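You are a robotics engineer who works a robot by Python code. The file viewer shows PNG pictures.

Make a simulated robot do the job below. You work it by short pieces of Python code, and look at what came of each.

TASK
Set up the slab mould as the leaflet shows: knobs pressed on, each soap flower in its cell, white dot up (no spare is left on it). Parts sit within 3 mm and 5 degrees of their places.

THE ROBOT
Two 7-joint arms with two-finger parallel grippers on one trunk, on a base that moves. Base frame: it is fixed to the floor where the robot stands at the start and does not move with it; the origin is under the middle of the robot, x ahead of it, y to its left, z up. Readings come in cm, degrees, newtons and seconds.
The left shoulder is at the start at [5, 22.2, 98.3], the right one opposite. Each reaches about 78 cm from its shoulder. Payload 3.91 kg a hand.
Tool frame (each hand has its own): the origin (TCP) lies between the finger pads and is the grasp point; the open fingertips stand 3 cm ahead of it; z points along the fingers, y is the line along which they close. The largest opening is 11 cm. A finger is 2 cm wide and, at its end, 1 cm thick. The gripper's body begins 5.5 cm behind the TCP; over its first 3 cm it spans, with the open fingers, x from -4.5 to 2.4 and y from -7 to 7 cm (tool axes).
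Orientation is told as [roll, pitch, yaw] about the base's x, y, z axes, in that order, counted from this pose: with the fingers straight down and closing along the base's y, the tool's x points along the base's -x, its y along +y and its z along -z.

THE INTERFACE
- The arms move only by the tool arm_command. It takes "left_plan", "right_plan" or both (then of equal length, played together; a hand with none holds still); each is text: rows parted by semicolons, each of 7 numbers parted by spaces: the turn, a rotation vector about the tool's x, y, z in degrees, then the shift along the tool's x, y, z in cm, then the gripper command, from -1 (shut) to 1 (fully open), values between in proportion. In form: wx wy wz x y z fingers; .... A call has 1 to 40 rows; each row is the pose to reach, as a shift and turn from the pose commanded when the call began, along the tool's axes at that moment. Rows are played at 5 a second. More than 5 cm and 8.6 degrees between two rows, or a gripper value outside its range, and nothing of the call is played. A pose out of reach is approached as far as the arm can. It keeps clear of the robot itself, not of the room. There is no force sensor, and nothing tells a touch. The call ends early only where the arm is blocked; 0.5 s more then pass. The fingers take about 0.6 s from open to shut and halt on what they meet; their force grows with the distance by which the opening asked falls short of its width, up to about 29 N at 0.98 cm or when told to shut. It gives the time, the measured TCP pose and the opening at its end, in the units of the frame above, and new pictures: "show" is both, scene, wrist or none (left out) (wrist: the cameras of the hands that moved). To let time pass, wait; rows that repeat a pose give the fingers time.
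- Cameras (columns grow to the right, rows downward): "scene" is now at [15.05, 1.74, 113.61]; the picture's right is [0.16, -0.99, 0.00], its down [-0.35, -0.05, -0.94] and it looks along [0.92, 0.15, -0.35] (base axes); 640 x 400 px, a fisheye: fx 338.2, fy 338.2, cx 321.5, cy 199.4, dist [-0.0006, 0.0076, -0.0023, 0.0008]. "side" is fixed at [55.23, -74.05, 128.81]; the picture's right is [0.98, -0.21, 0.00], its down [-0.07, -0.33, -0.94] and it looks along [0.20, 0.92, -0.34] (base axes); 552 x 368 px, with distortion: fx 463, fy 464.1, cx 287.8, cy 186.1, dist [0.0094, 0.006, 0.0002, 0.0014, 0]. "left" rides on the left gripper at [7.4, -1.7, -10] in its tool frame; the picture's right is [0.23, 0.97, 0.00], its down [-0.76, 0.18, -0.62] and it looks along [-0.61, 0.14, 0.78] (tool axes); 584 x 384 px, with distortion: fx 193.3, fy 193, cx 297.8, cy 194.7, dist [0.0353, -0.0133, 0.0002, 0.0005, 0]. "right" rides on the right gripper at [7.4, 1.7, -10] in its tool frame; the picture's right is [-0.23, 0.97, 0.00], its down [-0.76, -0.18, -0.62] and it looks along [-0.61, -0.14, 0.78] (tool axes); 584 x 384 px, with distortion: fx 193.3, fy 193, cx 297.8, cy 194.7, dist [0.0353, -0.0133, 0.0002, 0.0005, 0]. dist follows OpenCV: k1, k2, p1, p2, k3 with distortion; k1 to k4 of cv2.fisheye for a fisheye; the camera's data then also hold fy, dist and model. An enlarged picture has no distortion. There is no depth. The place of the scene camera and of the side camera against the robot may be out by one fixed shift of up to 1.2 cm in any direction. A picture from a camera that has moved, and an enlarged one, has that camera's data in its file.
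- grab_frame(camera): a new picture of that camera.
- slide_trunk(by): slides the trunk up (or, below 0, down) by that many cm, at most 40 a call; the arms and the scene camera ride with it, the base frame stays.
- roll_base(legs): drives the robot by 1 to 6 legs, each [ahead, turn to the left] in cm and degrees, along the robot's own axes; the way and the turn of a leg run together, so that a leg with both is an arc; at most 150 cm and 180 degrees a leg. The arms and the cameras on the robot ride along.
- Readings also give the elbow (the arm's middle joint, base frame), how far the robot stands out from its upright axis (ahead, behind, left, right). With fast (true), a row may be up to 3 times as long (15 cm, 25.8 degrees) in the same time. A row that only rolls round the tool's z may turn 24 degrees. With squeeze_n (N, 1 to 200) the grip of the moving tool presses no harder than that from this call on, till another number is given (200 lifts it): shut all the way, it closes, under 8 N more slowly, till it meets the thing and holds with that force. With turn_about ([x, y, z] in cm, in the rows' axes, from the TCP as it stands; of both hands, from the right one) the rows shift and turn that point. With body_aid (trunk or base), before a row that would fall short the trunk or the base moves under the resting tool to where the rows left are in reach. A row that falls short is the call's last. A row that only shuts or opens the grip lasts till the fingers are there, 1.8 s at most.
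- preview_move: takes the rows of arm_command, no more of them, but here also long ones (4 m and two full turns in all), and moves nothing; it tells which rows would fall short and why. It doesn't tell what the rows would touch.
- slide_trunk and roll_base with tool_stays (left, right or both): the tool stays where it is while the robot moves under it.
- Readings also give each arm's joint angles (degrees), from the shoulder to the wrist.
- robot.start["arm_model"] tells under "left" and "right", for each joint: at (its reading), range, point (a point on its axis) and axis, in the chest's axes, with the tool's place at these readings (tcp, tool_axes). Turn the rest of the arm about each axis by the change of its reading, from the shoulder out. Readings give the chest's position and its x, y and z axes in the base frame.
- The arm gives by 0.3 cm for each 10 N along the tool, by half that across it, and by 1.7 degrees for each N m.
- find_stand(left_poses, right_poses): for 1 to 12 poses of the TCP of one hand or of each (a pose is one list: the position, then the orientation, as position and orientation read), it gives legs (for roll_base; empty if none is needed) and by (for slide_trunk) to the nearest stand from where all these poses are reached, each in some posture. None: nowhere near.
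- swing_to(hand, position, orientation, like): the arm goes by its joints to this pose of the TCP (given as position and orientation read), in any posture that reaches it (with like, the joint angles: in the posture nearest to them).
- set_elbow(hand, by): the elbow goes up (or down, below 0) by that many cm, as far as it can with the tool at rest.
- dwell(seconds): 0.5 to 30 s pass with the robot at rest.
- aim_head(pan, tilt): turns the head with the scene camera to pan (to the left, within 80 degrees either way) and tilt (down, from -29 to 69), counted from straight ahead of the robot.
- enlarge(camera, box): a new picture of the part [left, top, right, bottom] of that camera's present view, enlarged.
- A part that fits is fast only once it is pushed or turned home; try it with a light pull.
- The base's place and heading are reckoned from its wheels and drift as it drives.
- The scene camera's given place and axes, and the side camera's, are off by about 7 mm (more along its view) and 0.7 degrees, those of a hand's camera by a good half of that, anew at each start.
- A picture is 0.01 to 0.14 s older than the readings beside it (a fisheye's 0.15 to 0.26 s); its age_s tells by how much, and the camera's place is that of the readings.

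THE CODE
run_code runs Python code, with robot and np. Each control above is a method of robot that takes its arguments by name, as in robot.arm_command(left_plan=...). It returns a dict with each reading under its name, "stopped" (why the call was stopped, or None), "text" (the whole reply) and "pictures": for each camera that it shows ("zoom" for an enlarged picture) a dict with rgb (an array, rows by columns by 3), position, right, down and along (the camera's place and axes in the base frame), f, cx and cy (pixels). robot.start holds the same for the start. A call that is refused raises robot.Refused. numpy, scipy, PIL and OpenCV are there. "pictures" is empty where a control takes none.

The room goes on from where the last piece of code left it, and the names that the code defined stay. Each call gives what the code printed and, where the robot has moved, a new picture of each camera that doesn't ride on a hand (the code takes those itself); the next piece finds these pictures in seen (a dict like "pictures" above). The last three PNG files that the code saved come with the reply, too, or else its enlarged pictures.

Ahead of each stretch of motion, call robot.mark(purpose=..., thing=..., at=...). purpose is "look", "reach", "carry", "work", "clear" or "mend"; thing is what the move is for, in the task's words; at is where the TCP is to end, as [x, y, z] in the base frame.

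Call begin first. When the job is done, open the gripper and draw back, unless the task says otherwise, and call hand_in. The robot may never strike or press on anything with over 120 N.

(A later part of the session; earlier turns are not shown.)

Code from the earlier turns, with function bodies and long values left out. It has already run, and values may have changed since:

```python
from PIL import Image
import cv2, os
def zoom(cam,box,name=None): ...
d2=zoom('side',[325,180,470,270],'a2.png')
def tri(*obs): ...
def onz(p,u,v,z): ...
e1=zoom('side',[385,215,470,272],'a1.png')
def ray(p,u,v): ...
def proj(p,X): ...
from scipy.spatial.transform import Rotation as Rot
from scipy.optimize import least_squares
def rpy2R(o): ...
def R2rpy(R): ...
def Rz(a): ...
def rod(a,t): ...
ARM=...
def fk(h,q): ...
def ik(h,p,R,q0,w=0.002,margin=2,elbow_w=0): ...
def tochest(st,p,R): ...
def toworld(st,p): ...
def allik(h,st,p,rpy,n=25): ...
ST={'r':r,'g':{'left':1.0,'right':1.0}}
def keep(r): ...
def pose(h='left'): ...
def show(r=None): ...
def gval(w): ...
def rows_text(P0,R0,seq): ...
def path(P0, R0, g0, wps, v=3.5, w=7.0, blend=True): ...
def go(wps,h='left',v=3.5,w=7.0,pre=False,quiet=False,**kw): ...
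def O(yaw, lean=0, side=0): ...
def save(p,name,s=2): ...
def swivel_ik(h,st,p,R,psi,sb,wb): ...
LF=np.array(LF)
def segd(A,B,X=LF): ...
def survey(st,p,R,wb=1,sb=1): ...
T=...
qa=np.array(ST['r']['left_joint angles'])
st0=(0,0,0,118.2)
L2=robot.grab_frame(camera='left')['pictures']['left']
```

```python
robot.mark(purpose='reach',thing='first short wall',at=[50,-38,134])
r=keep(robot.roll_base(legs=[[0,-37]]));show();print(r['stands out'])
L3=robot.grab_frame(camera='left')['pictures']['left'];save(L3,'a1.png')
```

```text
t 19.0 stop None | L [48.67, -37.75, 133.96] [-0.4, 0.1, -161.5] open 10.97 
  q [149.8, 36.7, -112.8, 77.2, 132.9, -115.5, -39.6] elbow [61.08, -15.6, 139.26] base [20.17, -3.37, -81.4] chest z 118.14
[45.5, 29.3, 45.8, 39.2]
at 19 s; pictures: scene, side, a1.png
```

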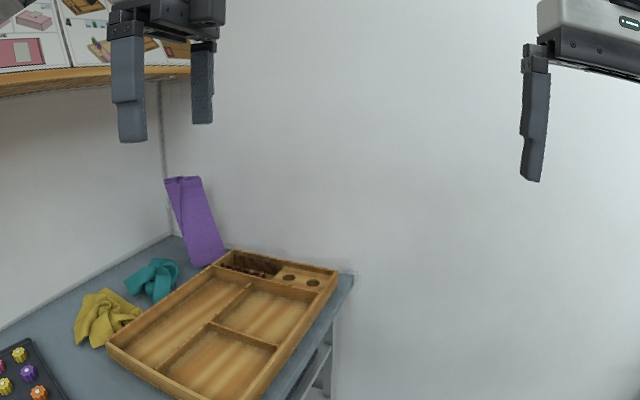

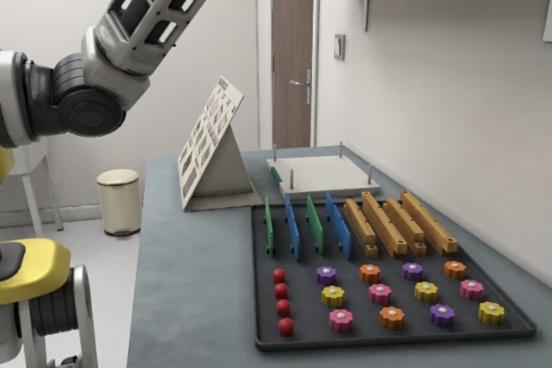

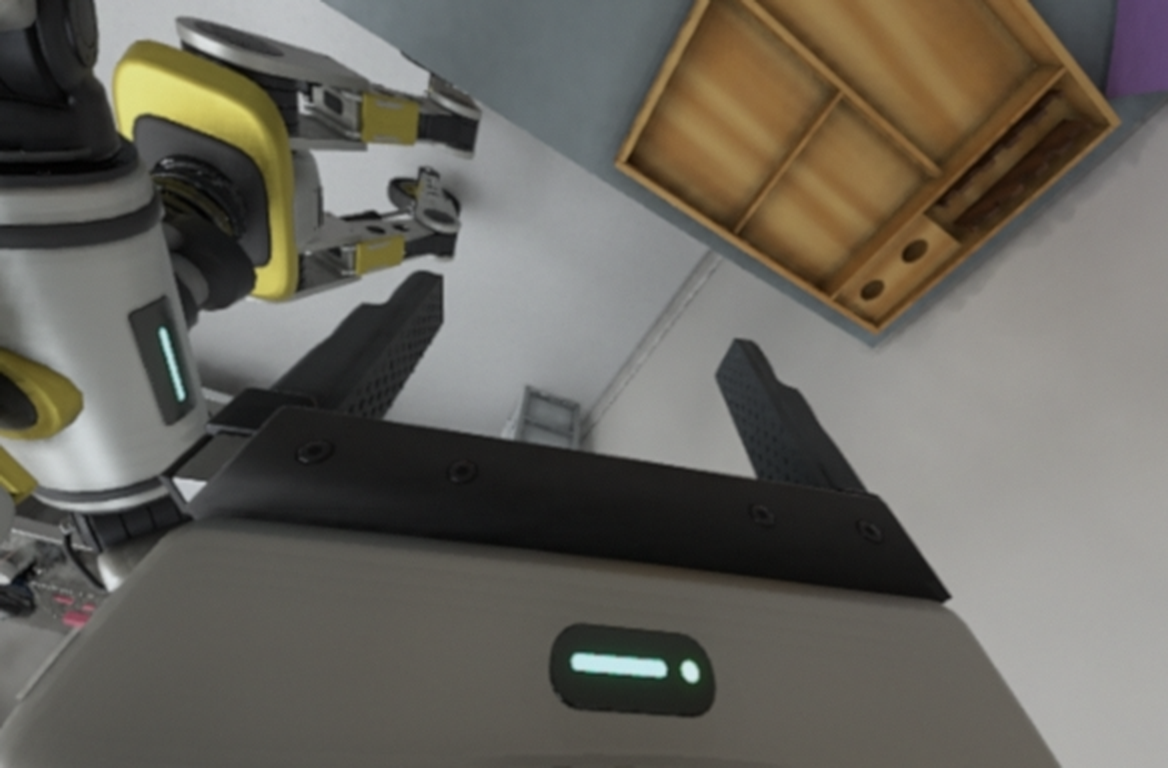

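```python
def stand():
    r=ST['r'];b=r['robot x, y, heading'];return (b[0],b[1],b[2],r['chest position'][2])
stF=(23.4,15,-88.4,118.14);stN=stand()
pc,Rc=tochest(stF,[91,6,108],O(83))
pN=toworld(stN,pc);RN=Rz(stN[2])@Rc
o=swivel_ik('left',stN,pN,RN,10,1,1);qb=o[0];print(pN,R2rpy(RN),qb.round(0),o[2])
qa=np.array(ST['r']['left_joint angles'])
for t in np.linspace(0,1,11):
    P,R,pts,_=fk('left',qa+(qb-qa)*t);print('    ',toworld(stN,P).round(0),'wrist',toworld(stN,pts[5]).round(0),'elbow',toworld(stN,pts[3]).round(0),'z',Rz(stN[2])@R[:,2])
```

```text
[ 88.36  -4.06 108.  ] [ 0.  0. 90.] [  2. 141. -78.  84. -11.  59. -83.] [ 62.77  -1.46 140.1 ]
     [ 49. -38. 134.] wrist [ 49. -38. 153.] elbow [ 61. -16. 139.] z [-0.  0. -1.]
     [ 55. -46. 125.] wrist [ 57. -43. 144.] elbow [ 66. -17. 133.] z [-0.11 -0.19 -0.98]
     [ 64. -52. 116.] wrist [ 65. -44. 133.] elbow [ 69. -17. 127.] z [-0.08 -0.37 -0.92]
     [ 74. -52. 107.] wrist [ 72. -42. 123.] elbow [ 71. -13. 121.] z [ 0.07 -0.5  -0.86]
     [ 84. -47.  99.] wrist [ 78. -37. 114.] elbow [ 73.  -8. 118.] z [ 0.28 -0.57 -0.78]
     [ 91. -40.  95.] wrist [ 83. -28. 108.] elbow [ 73.  -3. 117.] z [ 0.45 -0.59 -0.67]
     [ 96. -31.  95.] wrist [ 86. -19. 106.] elbow [ 72.   2. 119.] z [ 0.53 -0.63 -0.57]
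     [ 98. -23.  97.] wrist [ 88. -11. 108.] elbow [ 70.   5. 124.] z [ 0.49 -0.66 -0.57]
     [ 96. -17.  99.] wrist [ 89.  -5. 113.] elbow [ 68.   6. 130.] z [ 0.34 -0.63 -0.7 ]
     [ 92. -10. 103.] wrist [ 89.  -2. 120.] elbow [ 66.   4. 135.] z [ 0.16 -0.42 -0.89]
     [ 88.  -4. 108.] wrist [ 88.  -4. 127.] elbow [ 63.  -1. 140.] z [ 0.  0. -1.]
at 19 s; pictures: none, as the robot has not moved
```

```python
pN=toworld(stN,[23,61,108-stN[3]]);RN=O(90)
o=swivel_ik('left',stN,pN,RN,22,1,1);qb=o[0];print(pN,qb.round(0),o[2])
for t in np.linspace(0,1,8):
    P,R,pts,_=fk('left',qa+(qb-qa)*t);print('    ',toworld(stN,P).round(0),'wrist',toworld(stN,pts[5]).round(0),'elbow',toworld(stN,pts[3]).round(0))
robot.mark(purpose='reach',thing='first short wall',at=list(pN))
try:
    r=keep(robot.swing_to(hand='left',position=list(pN),orientation=[0,0,90],like=list(qb)));show();print(r['text'][:300])
except robot.Refused as e: print('refused',e)
```

```text
[ 83.92 -16.99 108.  ] [  0. 142. -54.  92. -25.  59. -55.] [ 62.53  -3.08 140.51]
     [ 49. -38. 134.] wrist [ 49. -38. 153.] elbow [ 61. -16. 139.]
     [ 58. -49. 123.] wrist [ 60. -43. 141.] elbow [ 67. -17. 130.]
     [ 71. -53. 112.] wrist [ 70. -42. 127.] elbow [ 71. -14. 122.]
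     [ 85. -48. 105.] wrist [ 78. -35. 117.] elbow [ 73.  -7. 118.]
     [ 93. -39. 104.] wrist [ 84. -25. 112.] elbow [ 72.   1. 119.]
     [ 94. -32. 107.] wrist [ 86. -16. 114.] elbow [ 70.   5. 125.]
     [ 89. -26. 107.] wrist [ 86. -13. 121.] elbow [ 67.   4. 134.]
     [ 84. -17. 108.] wrist [ 84. -17. 127.] elbow [ 63.  -3. 141.]
t 25.0 stop None | L [83.92, -17.02, 108.07] [0.0, 0.0, 89.8] open 10.97 
  q [0.7, 140.9, -53.7, 91.0, -26.4, 59.1, -54.7] elbow [62.8, -2.98, 140.31] base [20.17, -3.37, -81.4] chest z 118.11
clock: 25.0
left_position: [83.92, -17.02, 108.07]
left_orientation: [0.0, 0.0, 89.8]
left_opening: 10.97
left_joint angles: [0.7, 140.9, -53.7, 91.0, -26.4, 59.1, -54.7]
left_elbow: [62.8, -2.98, 140.31]
right_position: [14.53, -43.32, 131.92]
right_orientation: [0.0, 0.0, -81.4]
right_opening: 10.
at 25 s; pictures: scene, side
```

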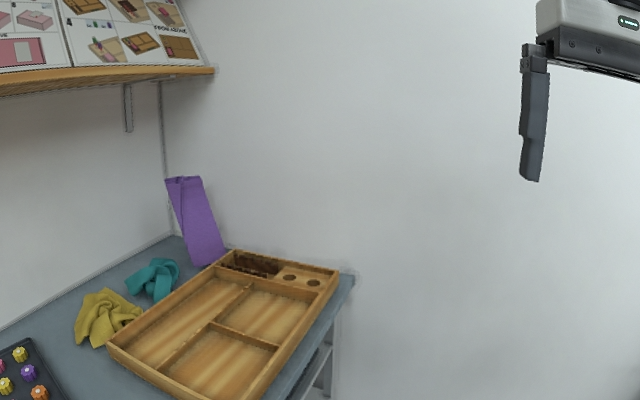

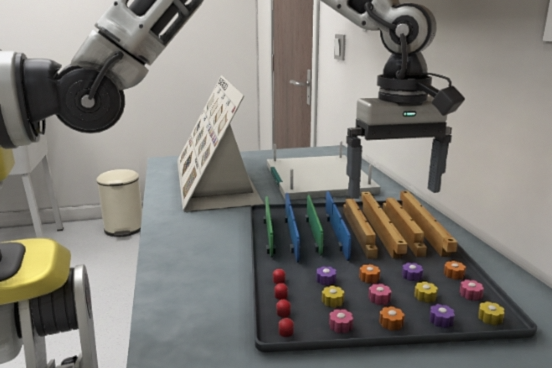

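```python
import time
t0=time.time()
def tile(cam,box): return robot.enlarge(camera=cam,box=[int(round(b)) for b in box])['pictures']['zoom']
def hires(cam='left',k=3,u0=0,u1=584,v0=0,v1=256):
    # mosaic of enlarged tiles as one pinhole picture
    tw,th=584/k,384/k;tiles=[]
    nu=int(np.ceil((u1-u0)/tw/0.93));nv=int(np.ceil((v1-v0)/th/0.93))
    for v in np.linspace(v0,v1-th,nv):
        for u in np.linspace(u0,u1-tw,nu): tiles.append(tile(cam,[u,v,u+tw,v+th]))
    f=193.3*k;cx=(297.8-u0)*k;cy=(194.7-v0)*k;W=int((u1-u0)*k);H=int((v1-v0)*k)
    acc=np.zeros((H,W,3),np.float32);wt=np.zeros((H,W),np.float32)
    for t in tiles:
        s=f/t['f'];M=np.array([[s,0,cx-s*t['cx']],[0,s,cy-s*t['cy']]])
        h,w=t['rgb'].shape[:2];m=np.minimum.outer(np.minimum(np.arange(h),np.arange(h)[::-1]),np.minimum(np.arange(w),np.arange(w)[::-1])).astype(np.float32)**2
        mm=cv2.warpAffine(m,M,(W,H));acc+=cv2.warpAffine(t['rgb'].astype(np.float32),M,(W,H),flags=cv2.INTER_CUBIC,borderMode=cv2.BORDER_REPLICATE)*mm[...,None];wt+=mm
    p={k_:tiles[0][k_] for k_ in ('position','right','down','along')}
    p.update(rgb=np.clip(acc/np.maximum(wt,1e-6)[...,None],0,255).astype(np.uint8),f=f,cx=cx,cy=cy)
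    p['tool']=pose(cam);p['stand']=stand()
    return p
V1=hires();save(V1,'a1.png',1);print(time.time()-t0)
print({k:v for k,v in V1.items() if k!='rgb'})
P,R=pose();print(R.T@(V1['position']-P),R.T@V1['right'],R.T@V1['down'],R.T@V1['along'], repr(V1['along'].tolist()))
```

```text
13.53692364692688
{'position': array([ 85.7 , -24.34, 118.  ]), 'right': array([-0.97, -0.22,  0.  ]), 'down': array([-0.17,  0.76,  0.62]), 'along': array([-0.14,  0.61, -0.78]), 'f': 579.9000000000001, 'cx': 893.4000000000001, 'cy': 584.0999999999999, 'tool': (array([ 83.92, -17.02, 108.07]), array([[-0., -1.,  0.],
       [-1.,  0.,  0.],
       [ 0.,  0., -1.]])), 'stand': (20.17, -3.37, -81.4, 118.11)}
[ 7.31 -1.81 -9.93] [ 0.23  0.97 -0.  ] [-0.76  0.18 -0.62] [-0.61  0.14  0.78] [-0.142, 0.6086, -0.7807]
at 25 s; pictures: a1.png
```

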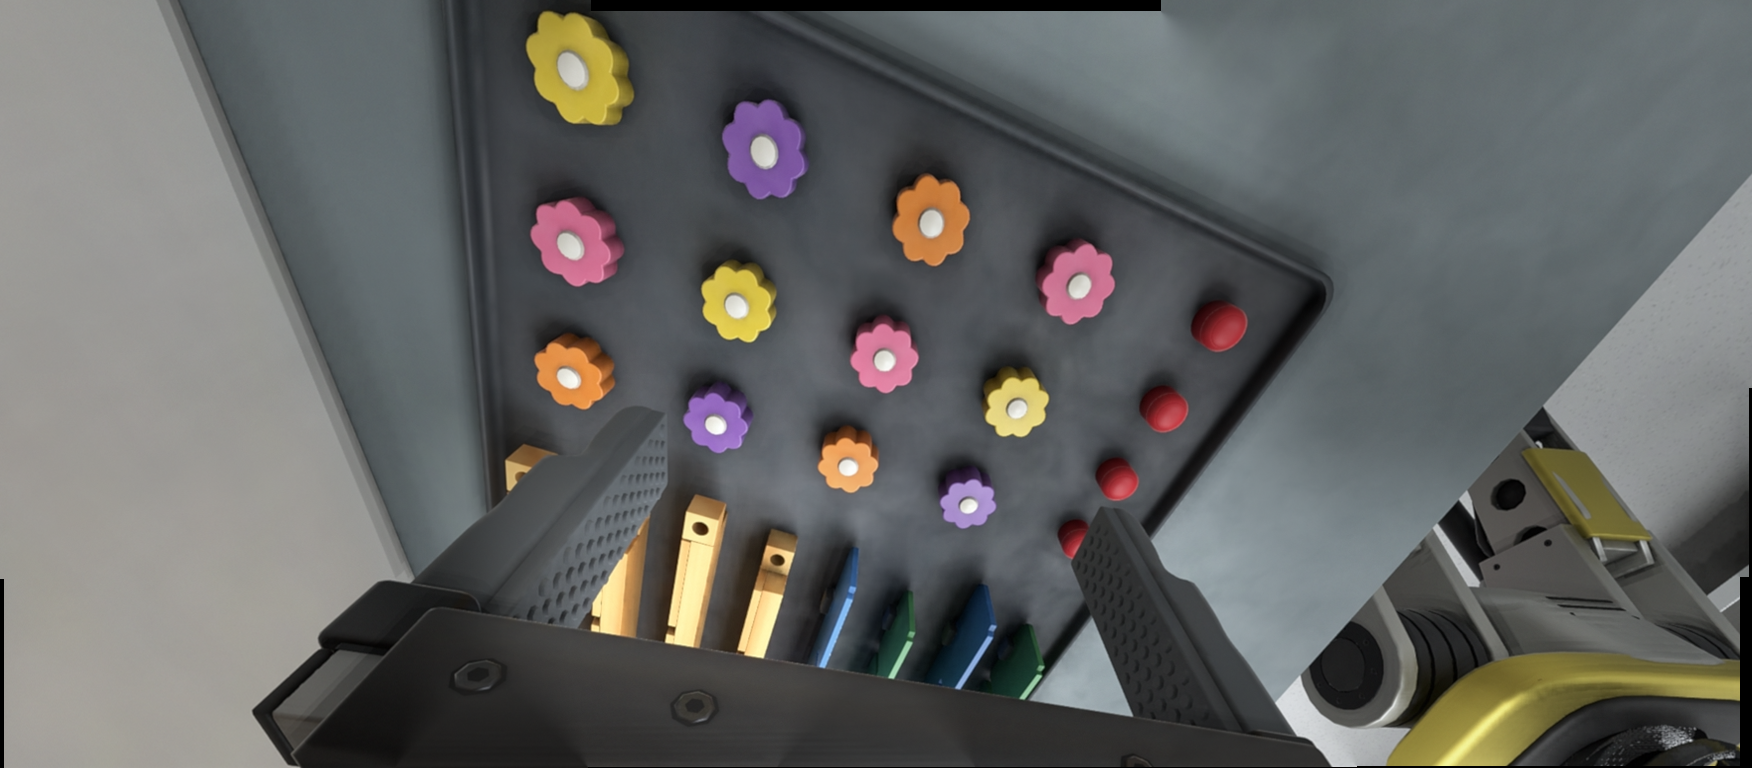

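```python
def simlegs(st,legs):
    x,y,h=st[:3]
    for d,a in legs:
        for k in range(50):
            h+=a/100;x+=d/50*np.cos(np.radians(h));y+=d/50*np.sin(np.radians(h));h+=a/100
    return np.array([x,y,h])
s=least_squares(lambda v:np.r_[simlegs(stand(),[[0,v[0]],[v[1],0],[-6,v[2]]])-[23.2,16,-88.4]],[-18,-12,10]).x
legs=[[0,round(s[0],1)],[round(s[1],1),0],[-6,round(s[2],1)]];print(legs,simlegs(stand(),legs))
robot.mark(purpose='reach',thing='first short wall',at=[85,-5,108])
r=keep(robot.roll_base(legs=legs));show()
```

```text
[[0, np.float64(-19.4)], [np.float64(-13.6), 0], [-6, np.float64(12.4)]] [ 23.2   15.96 -88.4 ]
t 28.2 stop stopped in leg 2: the robot was blocked (the scanner: something stands in the base's way); the commanded pose is now the measured one | L [76.09, -36.68, 108.11] [0.1, 0.0, 70.9] open 10.97 
  q [0.7, 141.0, -53.7, 91.2, -26.4, 59.0, -54.6] elbow [60.75, -16.23, 140.33] base [20.1, -2.99, -100.4] chest z 118.24
at 28 s; pictures: scene, side
```

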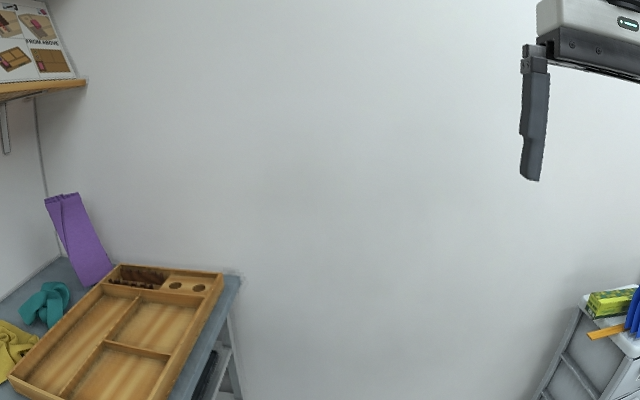

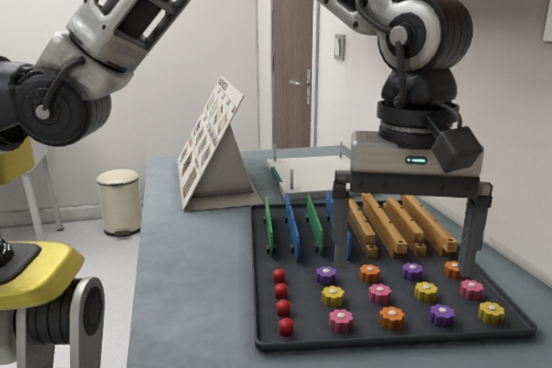

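```python
robot.mark(purpose='reach',thing='first short wall',at=[81,-6,108])
r=keep(robot.roll_base(legs=[[0,13.0],[-17.5,0]]));show()
for st in [stand(),stand()[:3]+(113,),(18.9,35,-88.4,116),(18.7,45,-88.4,118)]:
    print(st)
    for n,p,y in T: print('  ',n,survey(st,p,O(y)))
```

```text
t 30.8 stop None | L [81.51, -5.33, 107.92] [0.2, 0.0, 83.8] open 10.97 
  q [0.7, 140.9, -53.7, 91.1, -26.4, 59.1, -54.6] elbow [61.59, 10.78, 140.09] base [19.46, 14.44, -87.2] chest z 118.25
(19.46, 14.44, -87.2, 118.25)
   w1 psi -45..70  best c 23.7 Ez 132 q [ -9. 121. -79.  81.  -0.  39. -94.]
   w3 psi -30..90  best c 21.4 Ez 123 q [-26. 104. -63.  41.  -0.  61.  86.]
   w2 psi -45..75  best c 23.4 Ez 128 q [-14. 114. -75.  64.  -0.  49.  86.]
   w4 far
   right psi -70..50  best c 12.5 Ez 128 q [  42.  121. -136.   58.   -0.   54.  -26.]
   left far
   left hi far
   front psi -70..15  best c 7.5 Ez 129 q [  59.  142. -143.   64.  -19.   52.   57.]
   back far
   back hi far
   blue far far
   green0 psi -30..55  best c 18.1 Ez 140 q [ -2. 140. -86. 129.   0.  11. -97.]
   knob psi 5..90  best c 30.7 Ez 137 q [-34. 144. -34. 119. -21.  13.  58.]
   knob4 psi 20..60  best c 30.7 Ez 132 q [-50. 142.  -5.  94. -36.  34.  83.]
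   pinBL far
   pinFL far
   cell far
(19.46, 14.44, -87.2, 113)
   w1 psi -55..60  best c 22.8 Ez 130 q [ -7. 128. -81.  83.  -0.  45. -94.]
   w3 psi -50..90  best c 20.5 Ez 121 q [-17. 110. -72.  44.  -0.  65.  86.]
   w2 psi -50..65  best c 22.3 Ez 126 q [-10. 120. -78.  67.  -0.  53.  86.]
   w4 far
   right psi -80..35  best c 11.0 Ez 126 q [  34.  125. -129.   60.   -0.   59.  -26.]
   left far
   left hi far
   front none
   back far
   back hi far
   blue far far
   green0 none
   knob psi 15..90  best c 28.6 Ez 134 q [-18. 143. -37. 122. -38.  25.  72.]
   knob4 psi 25..70  best c 28.6 Ez 129 q [-40. 141.  -6.  96. -39.  42.  85.]
   pinBL far
   pinFL far
   cell far
(18.9, 35, -88.4, 116)
   w1 psi -30..50  best c 14.8 Ez 126 q [-45. 126. -39.  62.  -0.  53. -72.]
   w3 far
   w2 psi 0..35  best c 11.1 Ez 121 q [-63. 118. -24.  37.  -0.  66. 107.]
   w4 far
   right psi -55..60  best c 13.5 Ez 130 q [  1. 123. -91.  75.  -0.  48.  -3.]
   left psi 10..30  best c 8.7 Ez 123 q [  58.  125. -143.   43.  -11.   65.  -26.]
   left hi psi -5..65  best c 12.6 Ez 127 q [  44.  126. -140.   44.   -0.   71.  -30.]
   front psi -65..20  best c 9.8 Ez 135 q [  19.  136. -116.   98.   -0.   35.   68.]
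   back far
   back hi far
   blue far psi -55..55  best c 12.1 Ez 126 q [  27.  117. -120.   53.   -0.   61.   74.]
   green0 psi 10..60  best c 15.9 Ez 137 q [-20. 142. -44. 114. -22.  27. -43.]
   knob psi 20..50  best c 20.7 Ez 128 q [-54. 142.  -1.  78. -29.  45.  75.]
   knob4 far
   pinBL far
   pinFL psi -70..10  best c 10.7 Ez 133 q [  34.  139. -136.   81.   -0.   48.  -36.]
   cell far
(18.7, 45, -88.4, 118)
   w1 none
   w3 far
   w2 far
   w4 far
   right psi -45..65  best c 13.7 Ez 130 q [-20. 120. -67.  71.  -0.  47.   8.]
   left psi -60..55  best c 13.0 Ez 128 q [  33.  119. -126.   62.   -0.   52.  -20.]
   left hi psi -75..80  best c 16.4 Ez 132 q [  25.  126. -120.   63.   -0.   59.  -20.]
   front psi -55..55  best c 10.4 Ez 137 q [  5. 133. -97. 103.  -0.  29.  82.]
   back far
   back hi far
   blue far psi -55..65  best c 14.1 Ez 129 q [  5. 115. -96.  59.  -0.  55.  84.]
   green0 psi 10..60  best c 14.6 Ez 135 q [-39. 142. -25.  96. -18.  34. -37.]
   knob none
   knob4 far
   pinBL far
   pinFL psi -70..20  best c 11.6 Ez 137 q [  22.  137. -120.   95.   -0.   38.  -25.]
   cell none
at 31 s; pictures: scene, side
```

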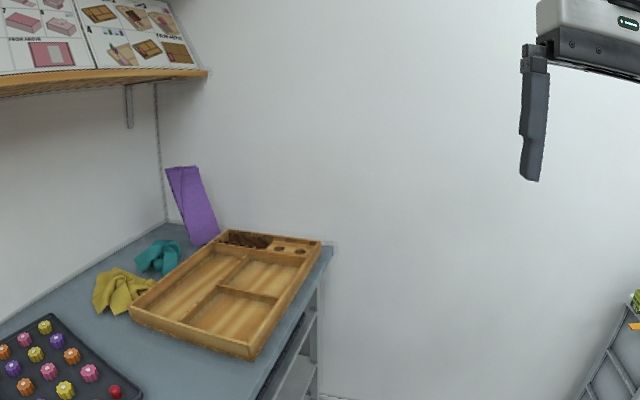

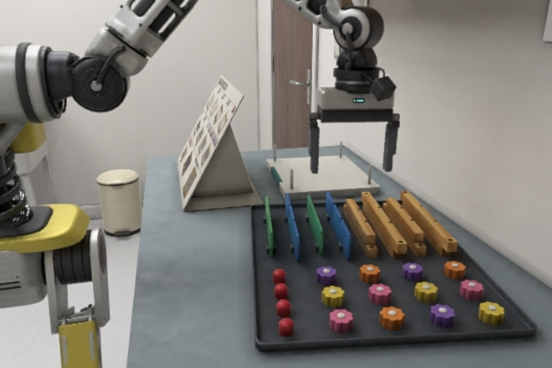

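```python
robot.mark(purpose='look',thing='tray and base plate',at=list(pose()[0]))
r=keep(robot.aim_head(pan=79,tilt=33))
V2=hires();save(V2,'a1.png',1)
```

```text
at 33 s; pictures: scene, side, a1.png
```

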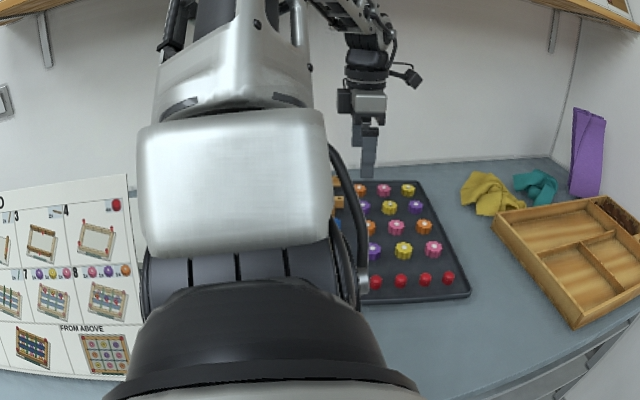

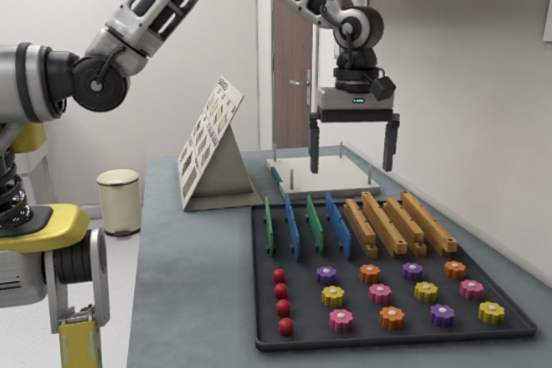

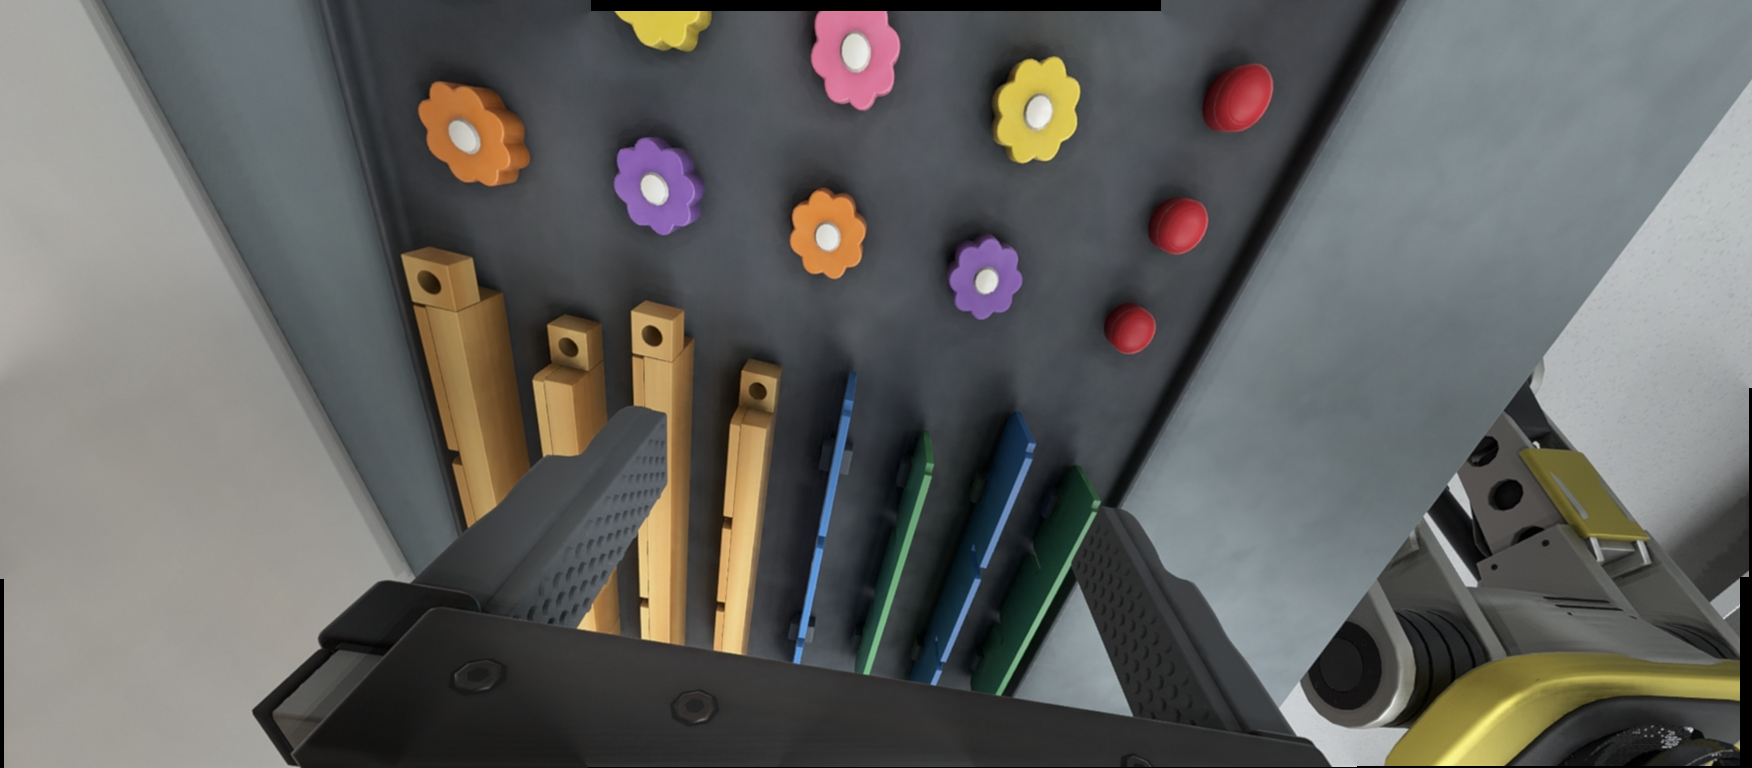

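```python
robot.mark(purpose='reach',thing='first short wall',at=[97.5,7.2,91.2])
r=go([([93.5,3.0,103],O(83),gval(5))])
V3=hires();save(V3,'a1.png',1)
```

```text
t 35.1 stop None | L [93.48, 2.82, 102.97] [-0.2, 0.4, 82.9] open 5.02 
  q [8.3, 120.5, -65.8, 61.4, -31.3, 66.7, -72.7] elbow [68.12, 13.15, 131.61] base [19.09, 14.41, -87.2] chest z 118.25
at 35 s; pictures: scene, side, a1.png
```

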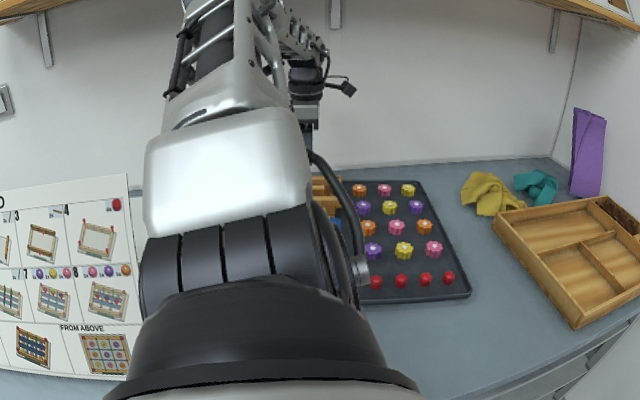

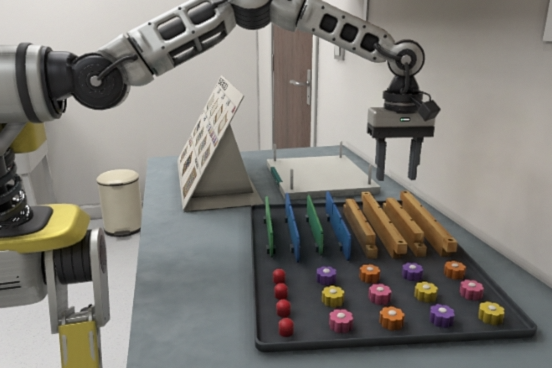

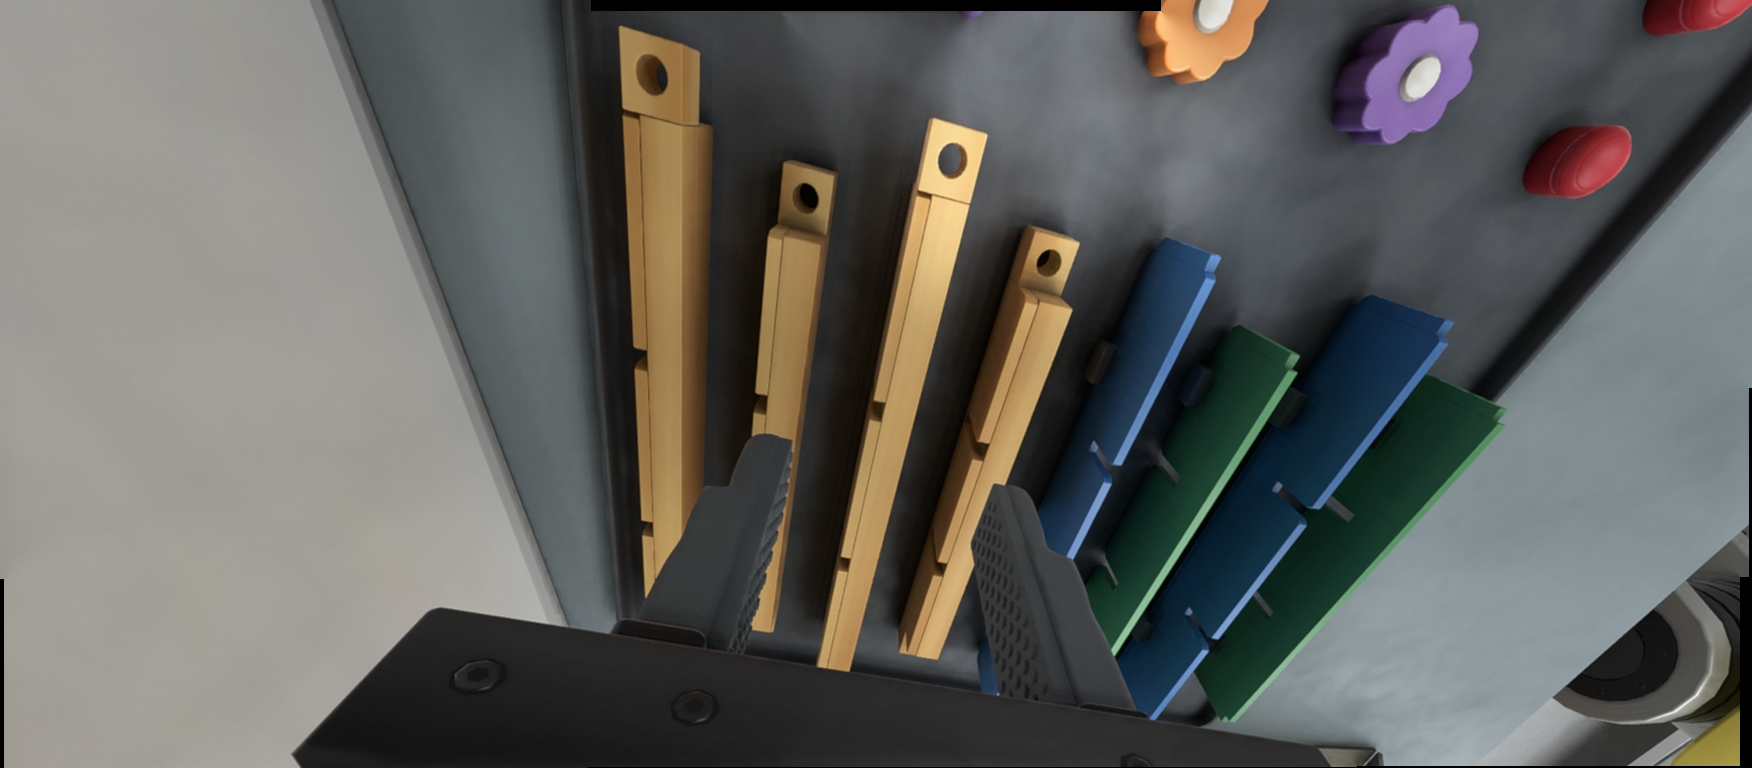

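```python
def blob(p,u,v,r=22,dark=False,sat=False):
    im=p['rgb'];u=int(u);v=int(v);x0=max(u-r,0);y0=max(v-r,0);c=im[y0:v+r+1,x0:u+r+1].astype(float)
    if sat:
        g=c.min(2)/(c.max(2)+1)*(c.max(2)>110)
        th=(g[v-y0,u-x0]+np.median(g))/2;m=g>max(th,0.78)
    else:
        g=c[...,0];th=(np.percentile(g,80)*0.62+g[v-y0,u-x0]*0.38);m=g<th
    n,l=cv2.connectedComponents(m.astype(np.uint8));k=l[v-y0,u-x0];ys,xs=np.nonzero(l==k)
    return xs.mean()+x0,ys.mean()+y0,len(xs)
F={'h4':((430,282),(651,74)),'h3':((569,347),(806,196)),'h2':((652,335),(953,160)),'h1':((758,391),(1049,261))}
for k,(a,b) in F.items():
    A=blob(V2,*a);B=blob(V3,*b,r=28);print(k,np.round(A,1),np.round(B,1),tri((V2,*A[:2]),(V3,*B[:2])))
A=blob(V2,987,281,sat=True);B=blob(V3,1423,78,r=30,sat=True);print(A,B,tri((V2,*A[:2]),(V3,*B[:2])))
for V in (V1,V2,V3):
    P,R=V['tool'];print(R.T@(V['position']-P),(R.T@np.c_[V['right'],V['down'],V['along']]).T.round(4).tolist())
print(ST['r']['chest position'],ST['r']['chest axes'])
print('side: holes',onz(e1,102,175,90.78),onz(e1,229,197,88.8),onz(e1,427,163,90.78),onz(d2,177,269,88.8))
```

```text
h4 [429.2 282.3 407. ] [ 651.9   74.7 1019. ] (array([101.71,  -4.94,  89.9 ]), [0.07, 0.07])
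h3 [562.7 355.4 830. ] [805.2 198.1 635. ] (array([97.15, -2.18, 89.05]), [0.01, 0.01])
h2 [651.8 335.5 344. ] [952.  160.3 827. ] (array([92.41, -3.84, 89.9 ]), [0.07, 0.07])
h1 [ 756.7  393.7 1270. ] [1038.2  266.5 1408. ] (array([88.2 , -0.72, 87.3 ]), [0.01, 0.01])
(np.float64(986.3771428571429), np.float64(280.5942857142857), 525) (np.float64(1420.7257281553398), np.float64(78.31391585760518), 1236) (array([77.22, -7.57, 87.62]), [0.07, 0.07])
[ 7.31 -1.81 -9.93] [[0.2279, 0.9737, -0.0021], [-0.7604, 0.1767, -0.6249], [-0.6081, 0.1441, 0.7807]]
[  7.42  -1.71 -10.08] [[0.2293, 0.9733, -0.0009], [-0.7629, 0.1793, -0.6212], [-0.6045, 0.1431, 0.7837]]
[ 7.16 -1.73 -9.97] [[0.2277, 0.9737, 0.0001], [-0.7601, 0.1778, -0.625], [-0.6087, 0.1423, 0.7806]]
[19.32, 14.69, 118.25] [[0.0482, -0.9988, -0.0001], [0.9988, 0.0482, -0.0001], [0.0001, -0.0001, 1.0]]
side: holes [91.46 -4.59 90.78] [96.31 -3.06 88.8 ] [100.69  -5.86  90.78] [87.12 -1.72 88.8 ]
at 35 s; pictures: none, as the robot has not moved
```

```python
Cn=np.mean([V['tool'][1].T@np.c_[V['right'],V['down'],V['along']] for V in (V1,V2,V3)],axis=0)
Cn=Rot.from_matrix(Cn).as_matrix();cn=np.array([7.37,-1.73,-10.0]);print(Cn.T.round(4))
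def toolcam(V,c=None,C=None):
    c=cn if c is None else c;C=Cn if C is None else C
    p=dict(V);p.update(position=c,right=C[:,0],down=C[:,1],along=C[:,2]);return p
def crop(p,box,s,name,pts=()):
    x0,y0,x1,y1=box;im=np.array(Image.fromarray(p['rgb'][y0:y1,x0:x1]).resize((int((x1-x0)*s),int((y1-y0)*s)),Image.BICUBIC))
    for u,v in pts: cv2.circle(im,(int(round((u-x0+.5)*s-.5)),int(round((v-y0+.5)*s-.5))),3,(255,0,0),1)
    Image.fromarray(im).save(name)
def tips(w): return np.array([[x,s*w/2,3] for s in (-1,1) for x in (1,-1)])
print(proj(toolcam(V2),tips(10.97)),proj(toolcam(V3),tips(5.02)))
crop(V2,(560,380,1200,660),2.5,'a1.png',proj(toolcam(V2),tips(10.97)))
crop(V3,(680,400,1100,680),3.5,'a2.png',proj(toolcam(V3),tips(5.02)))
a=zoom('side',[360,110,450,190],'a3.png');SZ3=a
print(proj(a,pose()[0]+tips(5.02)@pose()[1].T))
```

```text
[[ 0.23  0.97 -0.  ]
 [-0.76  0.18 -0.62]
 [-0.61  0.14  0.78]]
[[ 673.21  415.25]
 [ 673.38  489.22]
 [1107.39  507.98]
 [1075.15  567.9 ]] [[800.64 442.47]
 [790.58 512.17]
 [998.85 484.8 ]
 [974.06 548.1 ]]
[[309.49 331.27]
 [292.81 315.68]
 [188.06 335.5 ]
 [173.86 319.75]]
at 35 s; pictures: a1.png, a2.png, a3.png
```

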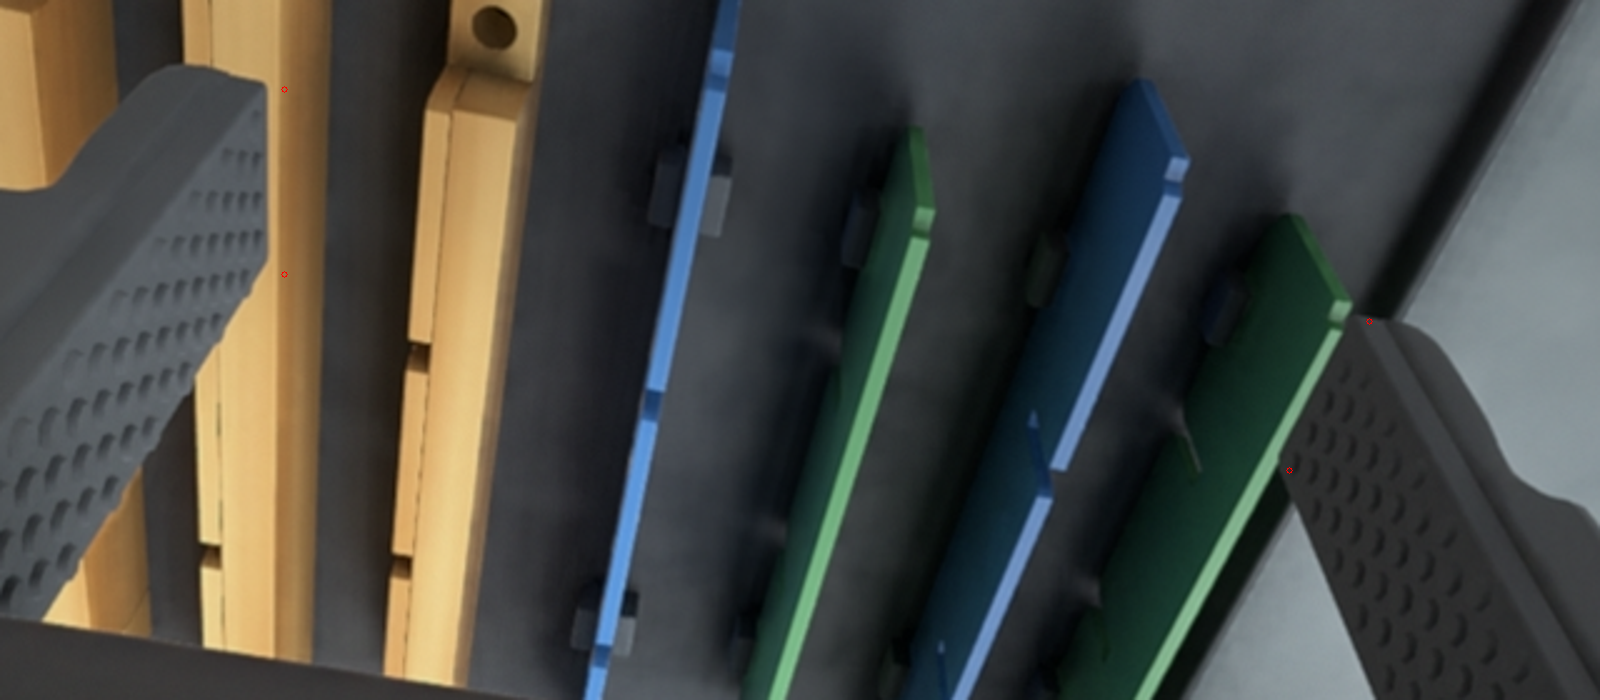

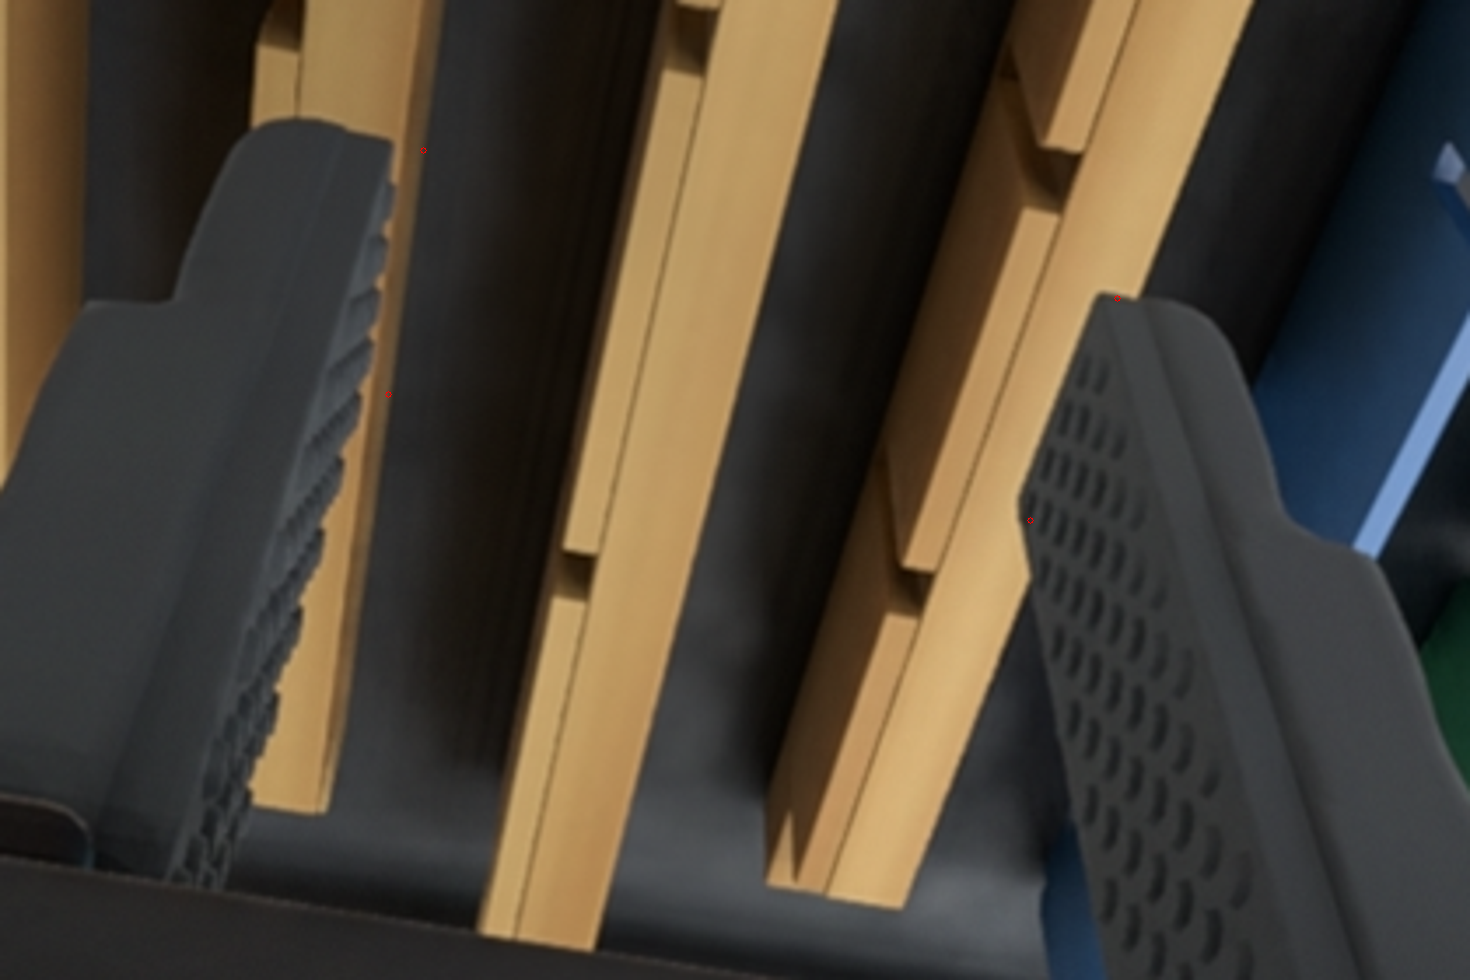

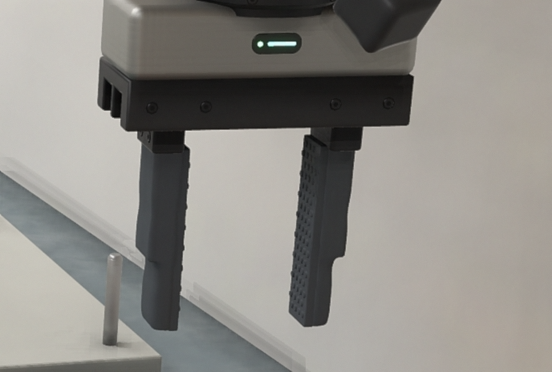

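```python
CAL={'dc':np.array([0,0.12,0.]),'dw':np.array([0.,0,0])}
def toolpose(V):
    # tool pose: mean of the reading and of what the picture's camera pose implies
    P,R=V['tool'];Rc=np.c_[V['right'],V['down'],V['along']]@Cn.T
    Rm=Rot.from_matrix(np.array([R,Rot.from_matrix(Rc).as_matrix()])).mean().as_matrix()
    return (P+V['position']-Rm@cn)/2,Rm
def cal(V,tp=None,K=None):
    K=K or CAL;P,R=tp or toolpose(V)
    C=R@Rot.from_rotvec(K['dw'],degrees=True).as_matrix()@Cn
    p=dict(V);p.update(position=P+R@(cn+K['dc']),right=C[:,0],down=C[:,1],along=C[:,2]);return p
def pj(p,X):
    q=(np.asarray(X,float)-p['position'])@np.c_[p['right'],p['down'],p['along']]
    return np.stack([p['cx']+p['f']*q[...,0]/q[...,2],p['cy']+p['f']*q[...,1]/q[...,2]],-1)
def top(p,c,yaw,z,xr,yr,s=40,name='a1.png',grid=True,pts=()):
    # top view: local x up, local y to the left
    xs=np.arange(xr[1],xr[0],-1/s);ys=np.arange(yr[1],yr[0],-1/s);X,Y=np.meshgrid(xs,ys,indexing='ij')
    W=np.stack([X,Y,0*X],-1)@Rz(yaw).T+[c[0],c[1],z];uv=pj(p,W).astype(np.float32)
    im=cv2.remap(p['rgb'],uv[...,0],uv[...,1],cv2.INTER_CUBIC);raw=im.copy()
    if grid:
        for x in range(int(np.ceil(xr[0])),int(xr[1])+1):
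            v=int(round((xr[1]-x)*s));cv2.line(im,(0,v),(10,v),(0,255,255),1);cv2.putText(im,str(x),(12,v+4),0,0.4,(0,255,255),1)
        for y in range(int(np.ceil(yr[0])),int(yr[1])+1):
            u=int(round((yr[1]-y)*s));cv2.line(im,(u,0),(u,10),(0,255,255),1);cv2.putText(im,str(y),(u-6,22),0,0.4,(0,255,255),1)
    for x,y in pts: cv2.drawMarker(im,(int(round((yr[1]-y)*s)),int(round((xr[1]-x)*s))),(255,0,0),cv2.MARKER_CROSS,9,1)
    if name: Image.fromarray(im).save(name)
    return raw
print(pj(toolcam(V3,cn+CAL['dc']),tips(5.12)))
_=top(cal(V3),(96,8),-7,90.0,(-9,9),(-15,13),s=50)
```

```text
[[793.57 440.96]
 [784.06 510.9 ]
 [996.22 484.24]
 [971.62 547.62]]
at 35 s; pictures: a1.png
```

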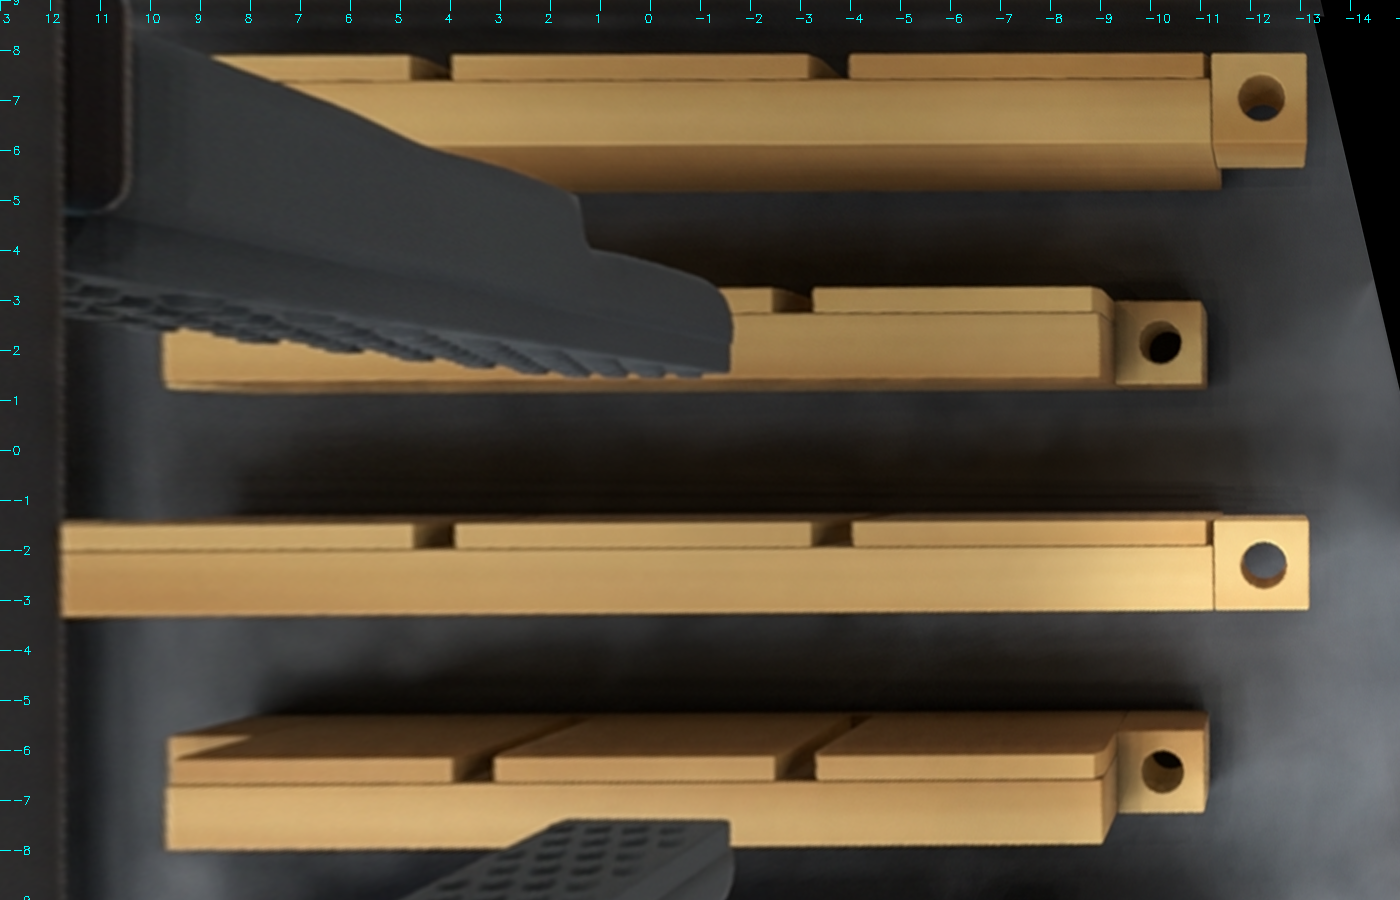

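```python
r=go([([98.17,6.22,95.5],O(83.3),gval(3.3))])
V4=hires();save(V4,'a2.png',0.7)
_=top(cal(V4),(98.385,8.06),-6.65,90.1,(-6.5,6.5),(-15,9),s=50,pts=[(0.9,-9.35),(-0.9,-9.35),(0,-10.25)])
print(toolpose(V4)[0],R2rpy(toolpose(V4)[1]))
```

```text
t 36.8 stop None | L [97.98, 6.26, 95.55] [0.1, 0.0, 83.4] open 3.3 
  q [8.8, 102.5, -68.2, 37.7, -32.3, 69.9, -81.7] elbow [71.27, 12.34, 122.97] base [19.09, 14.41, -87.2] chest z 118.25
[98.05  6.24 95.49] [ 0.09 -0.07 83.39]
at 37 s; pictures: scene, side, a2.png, a1.png
```

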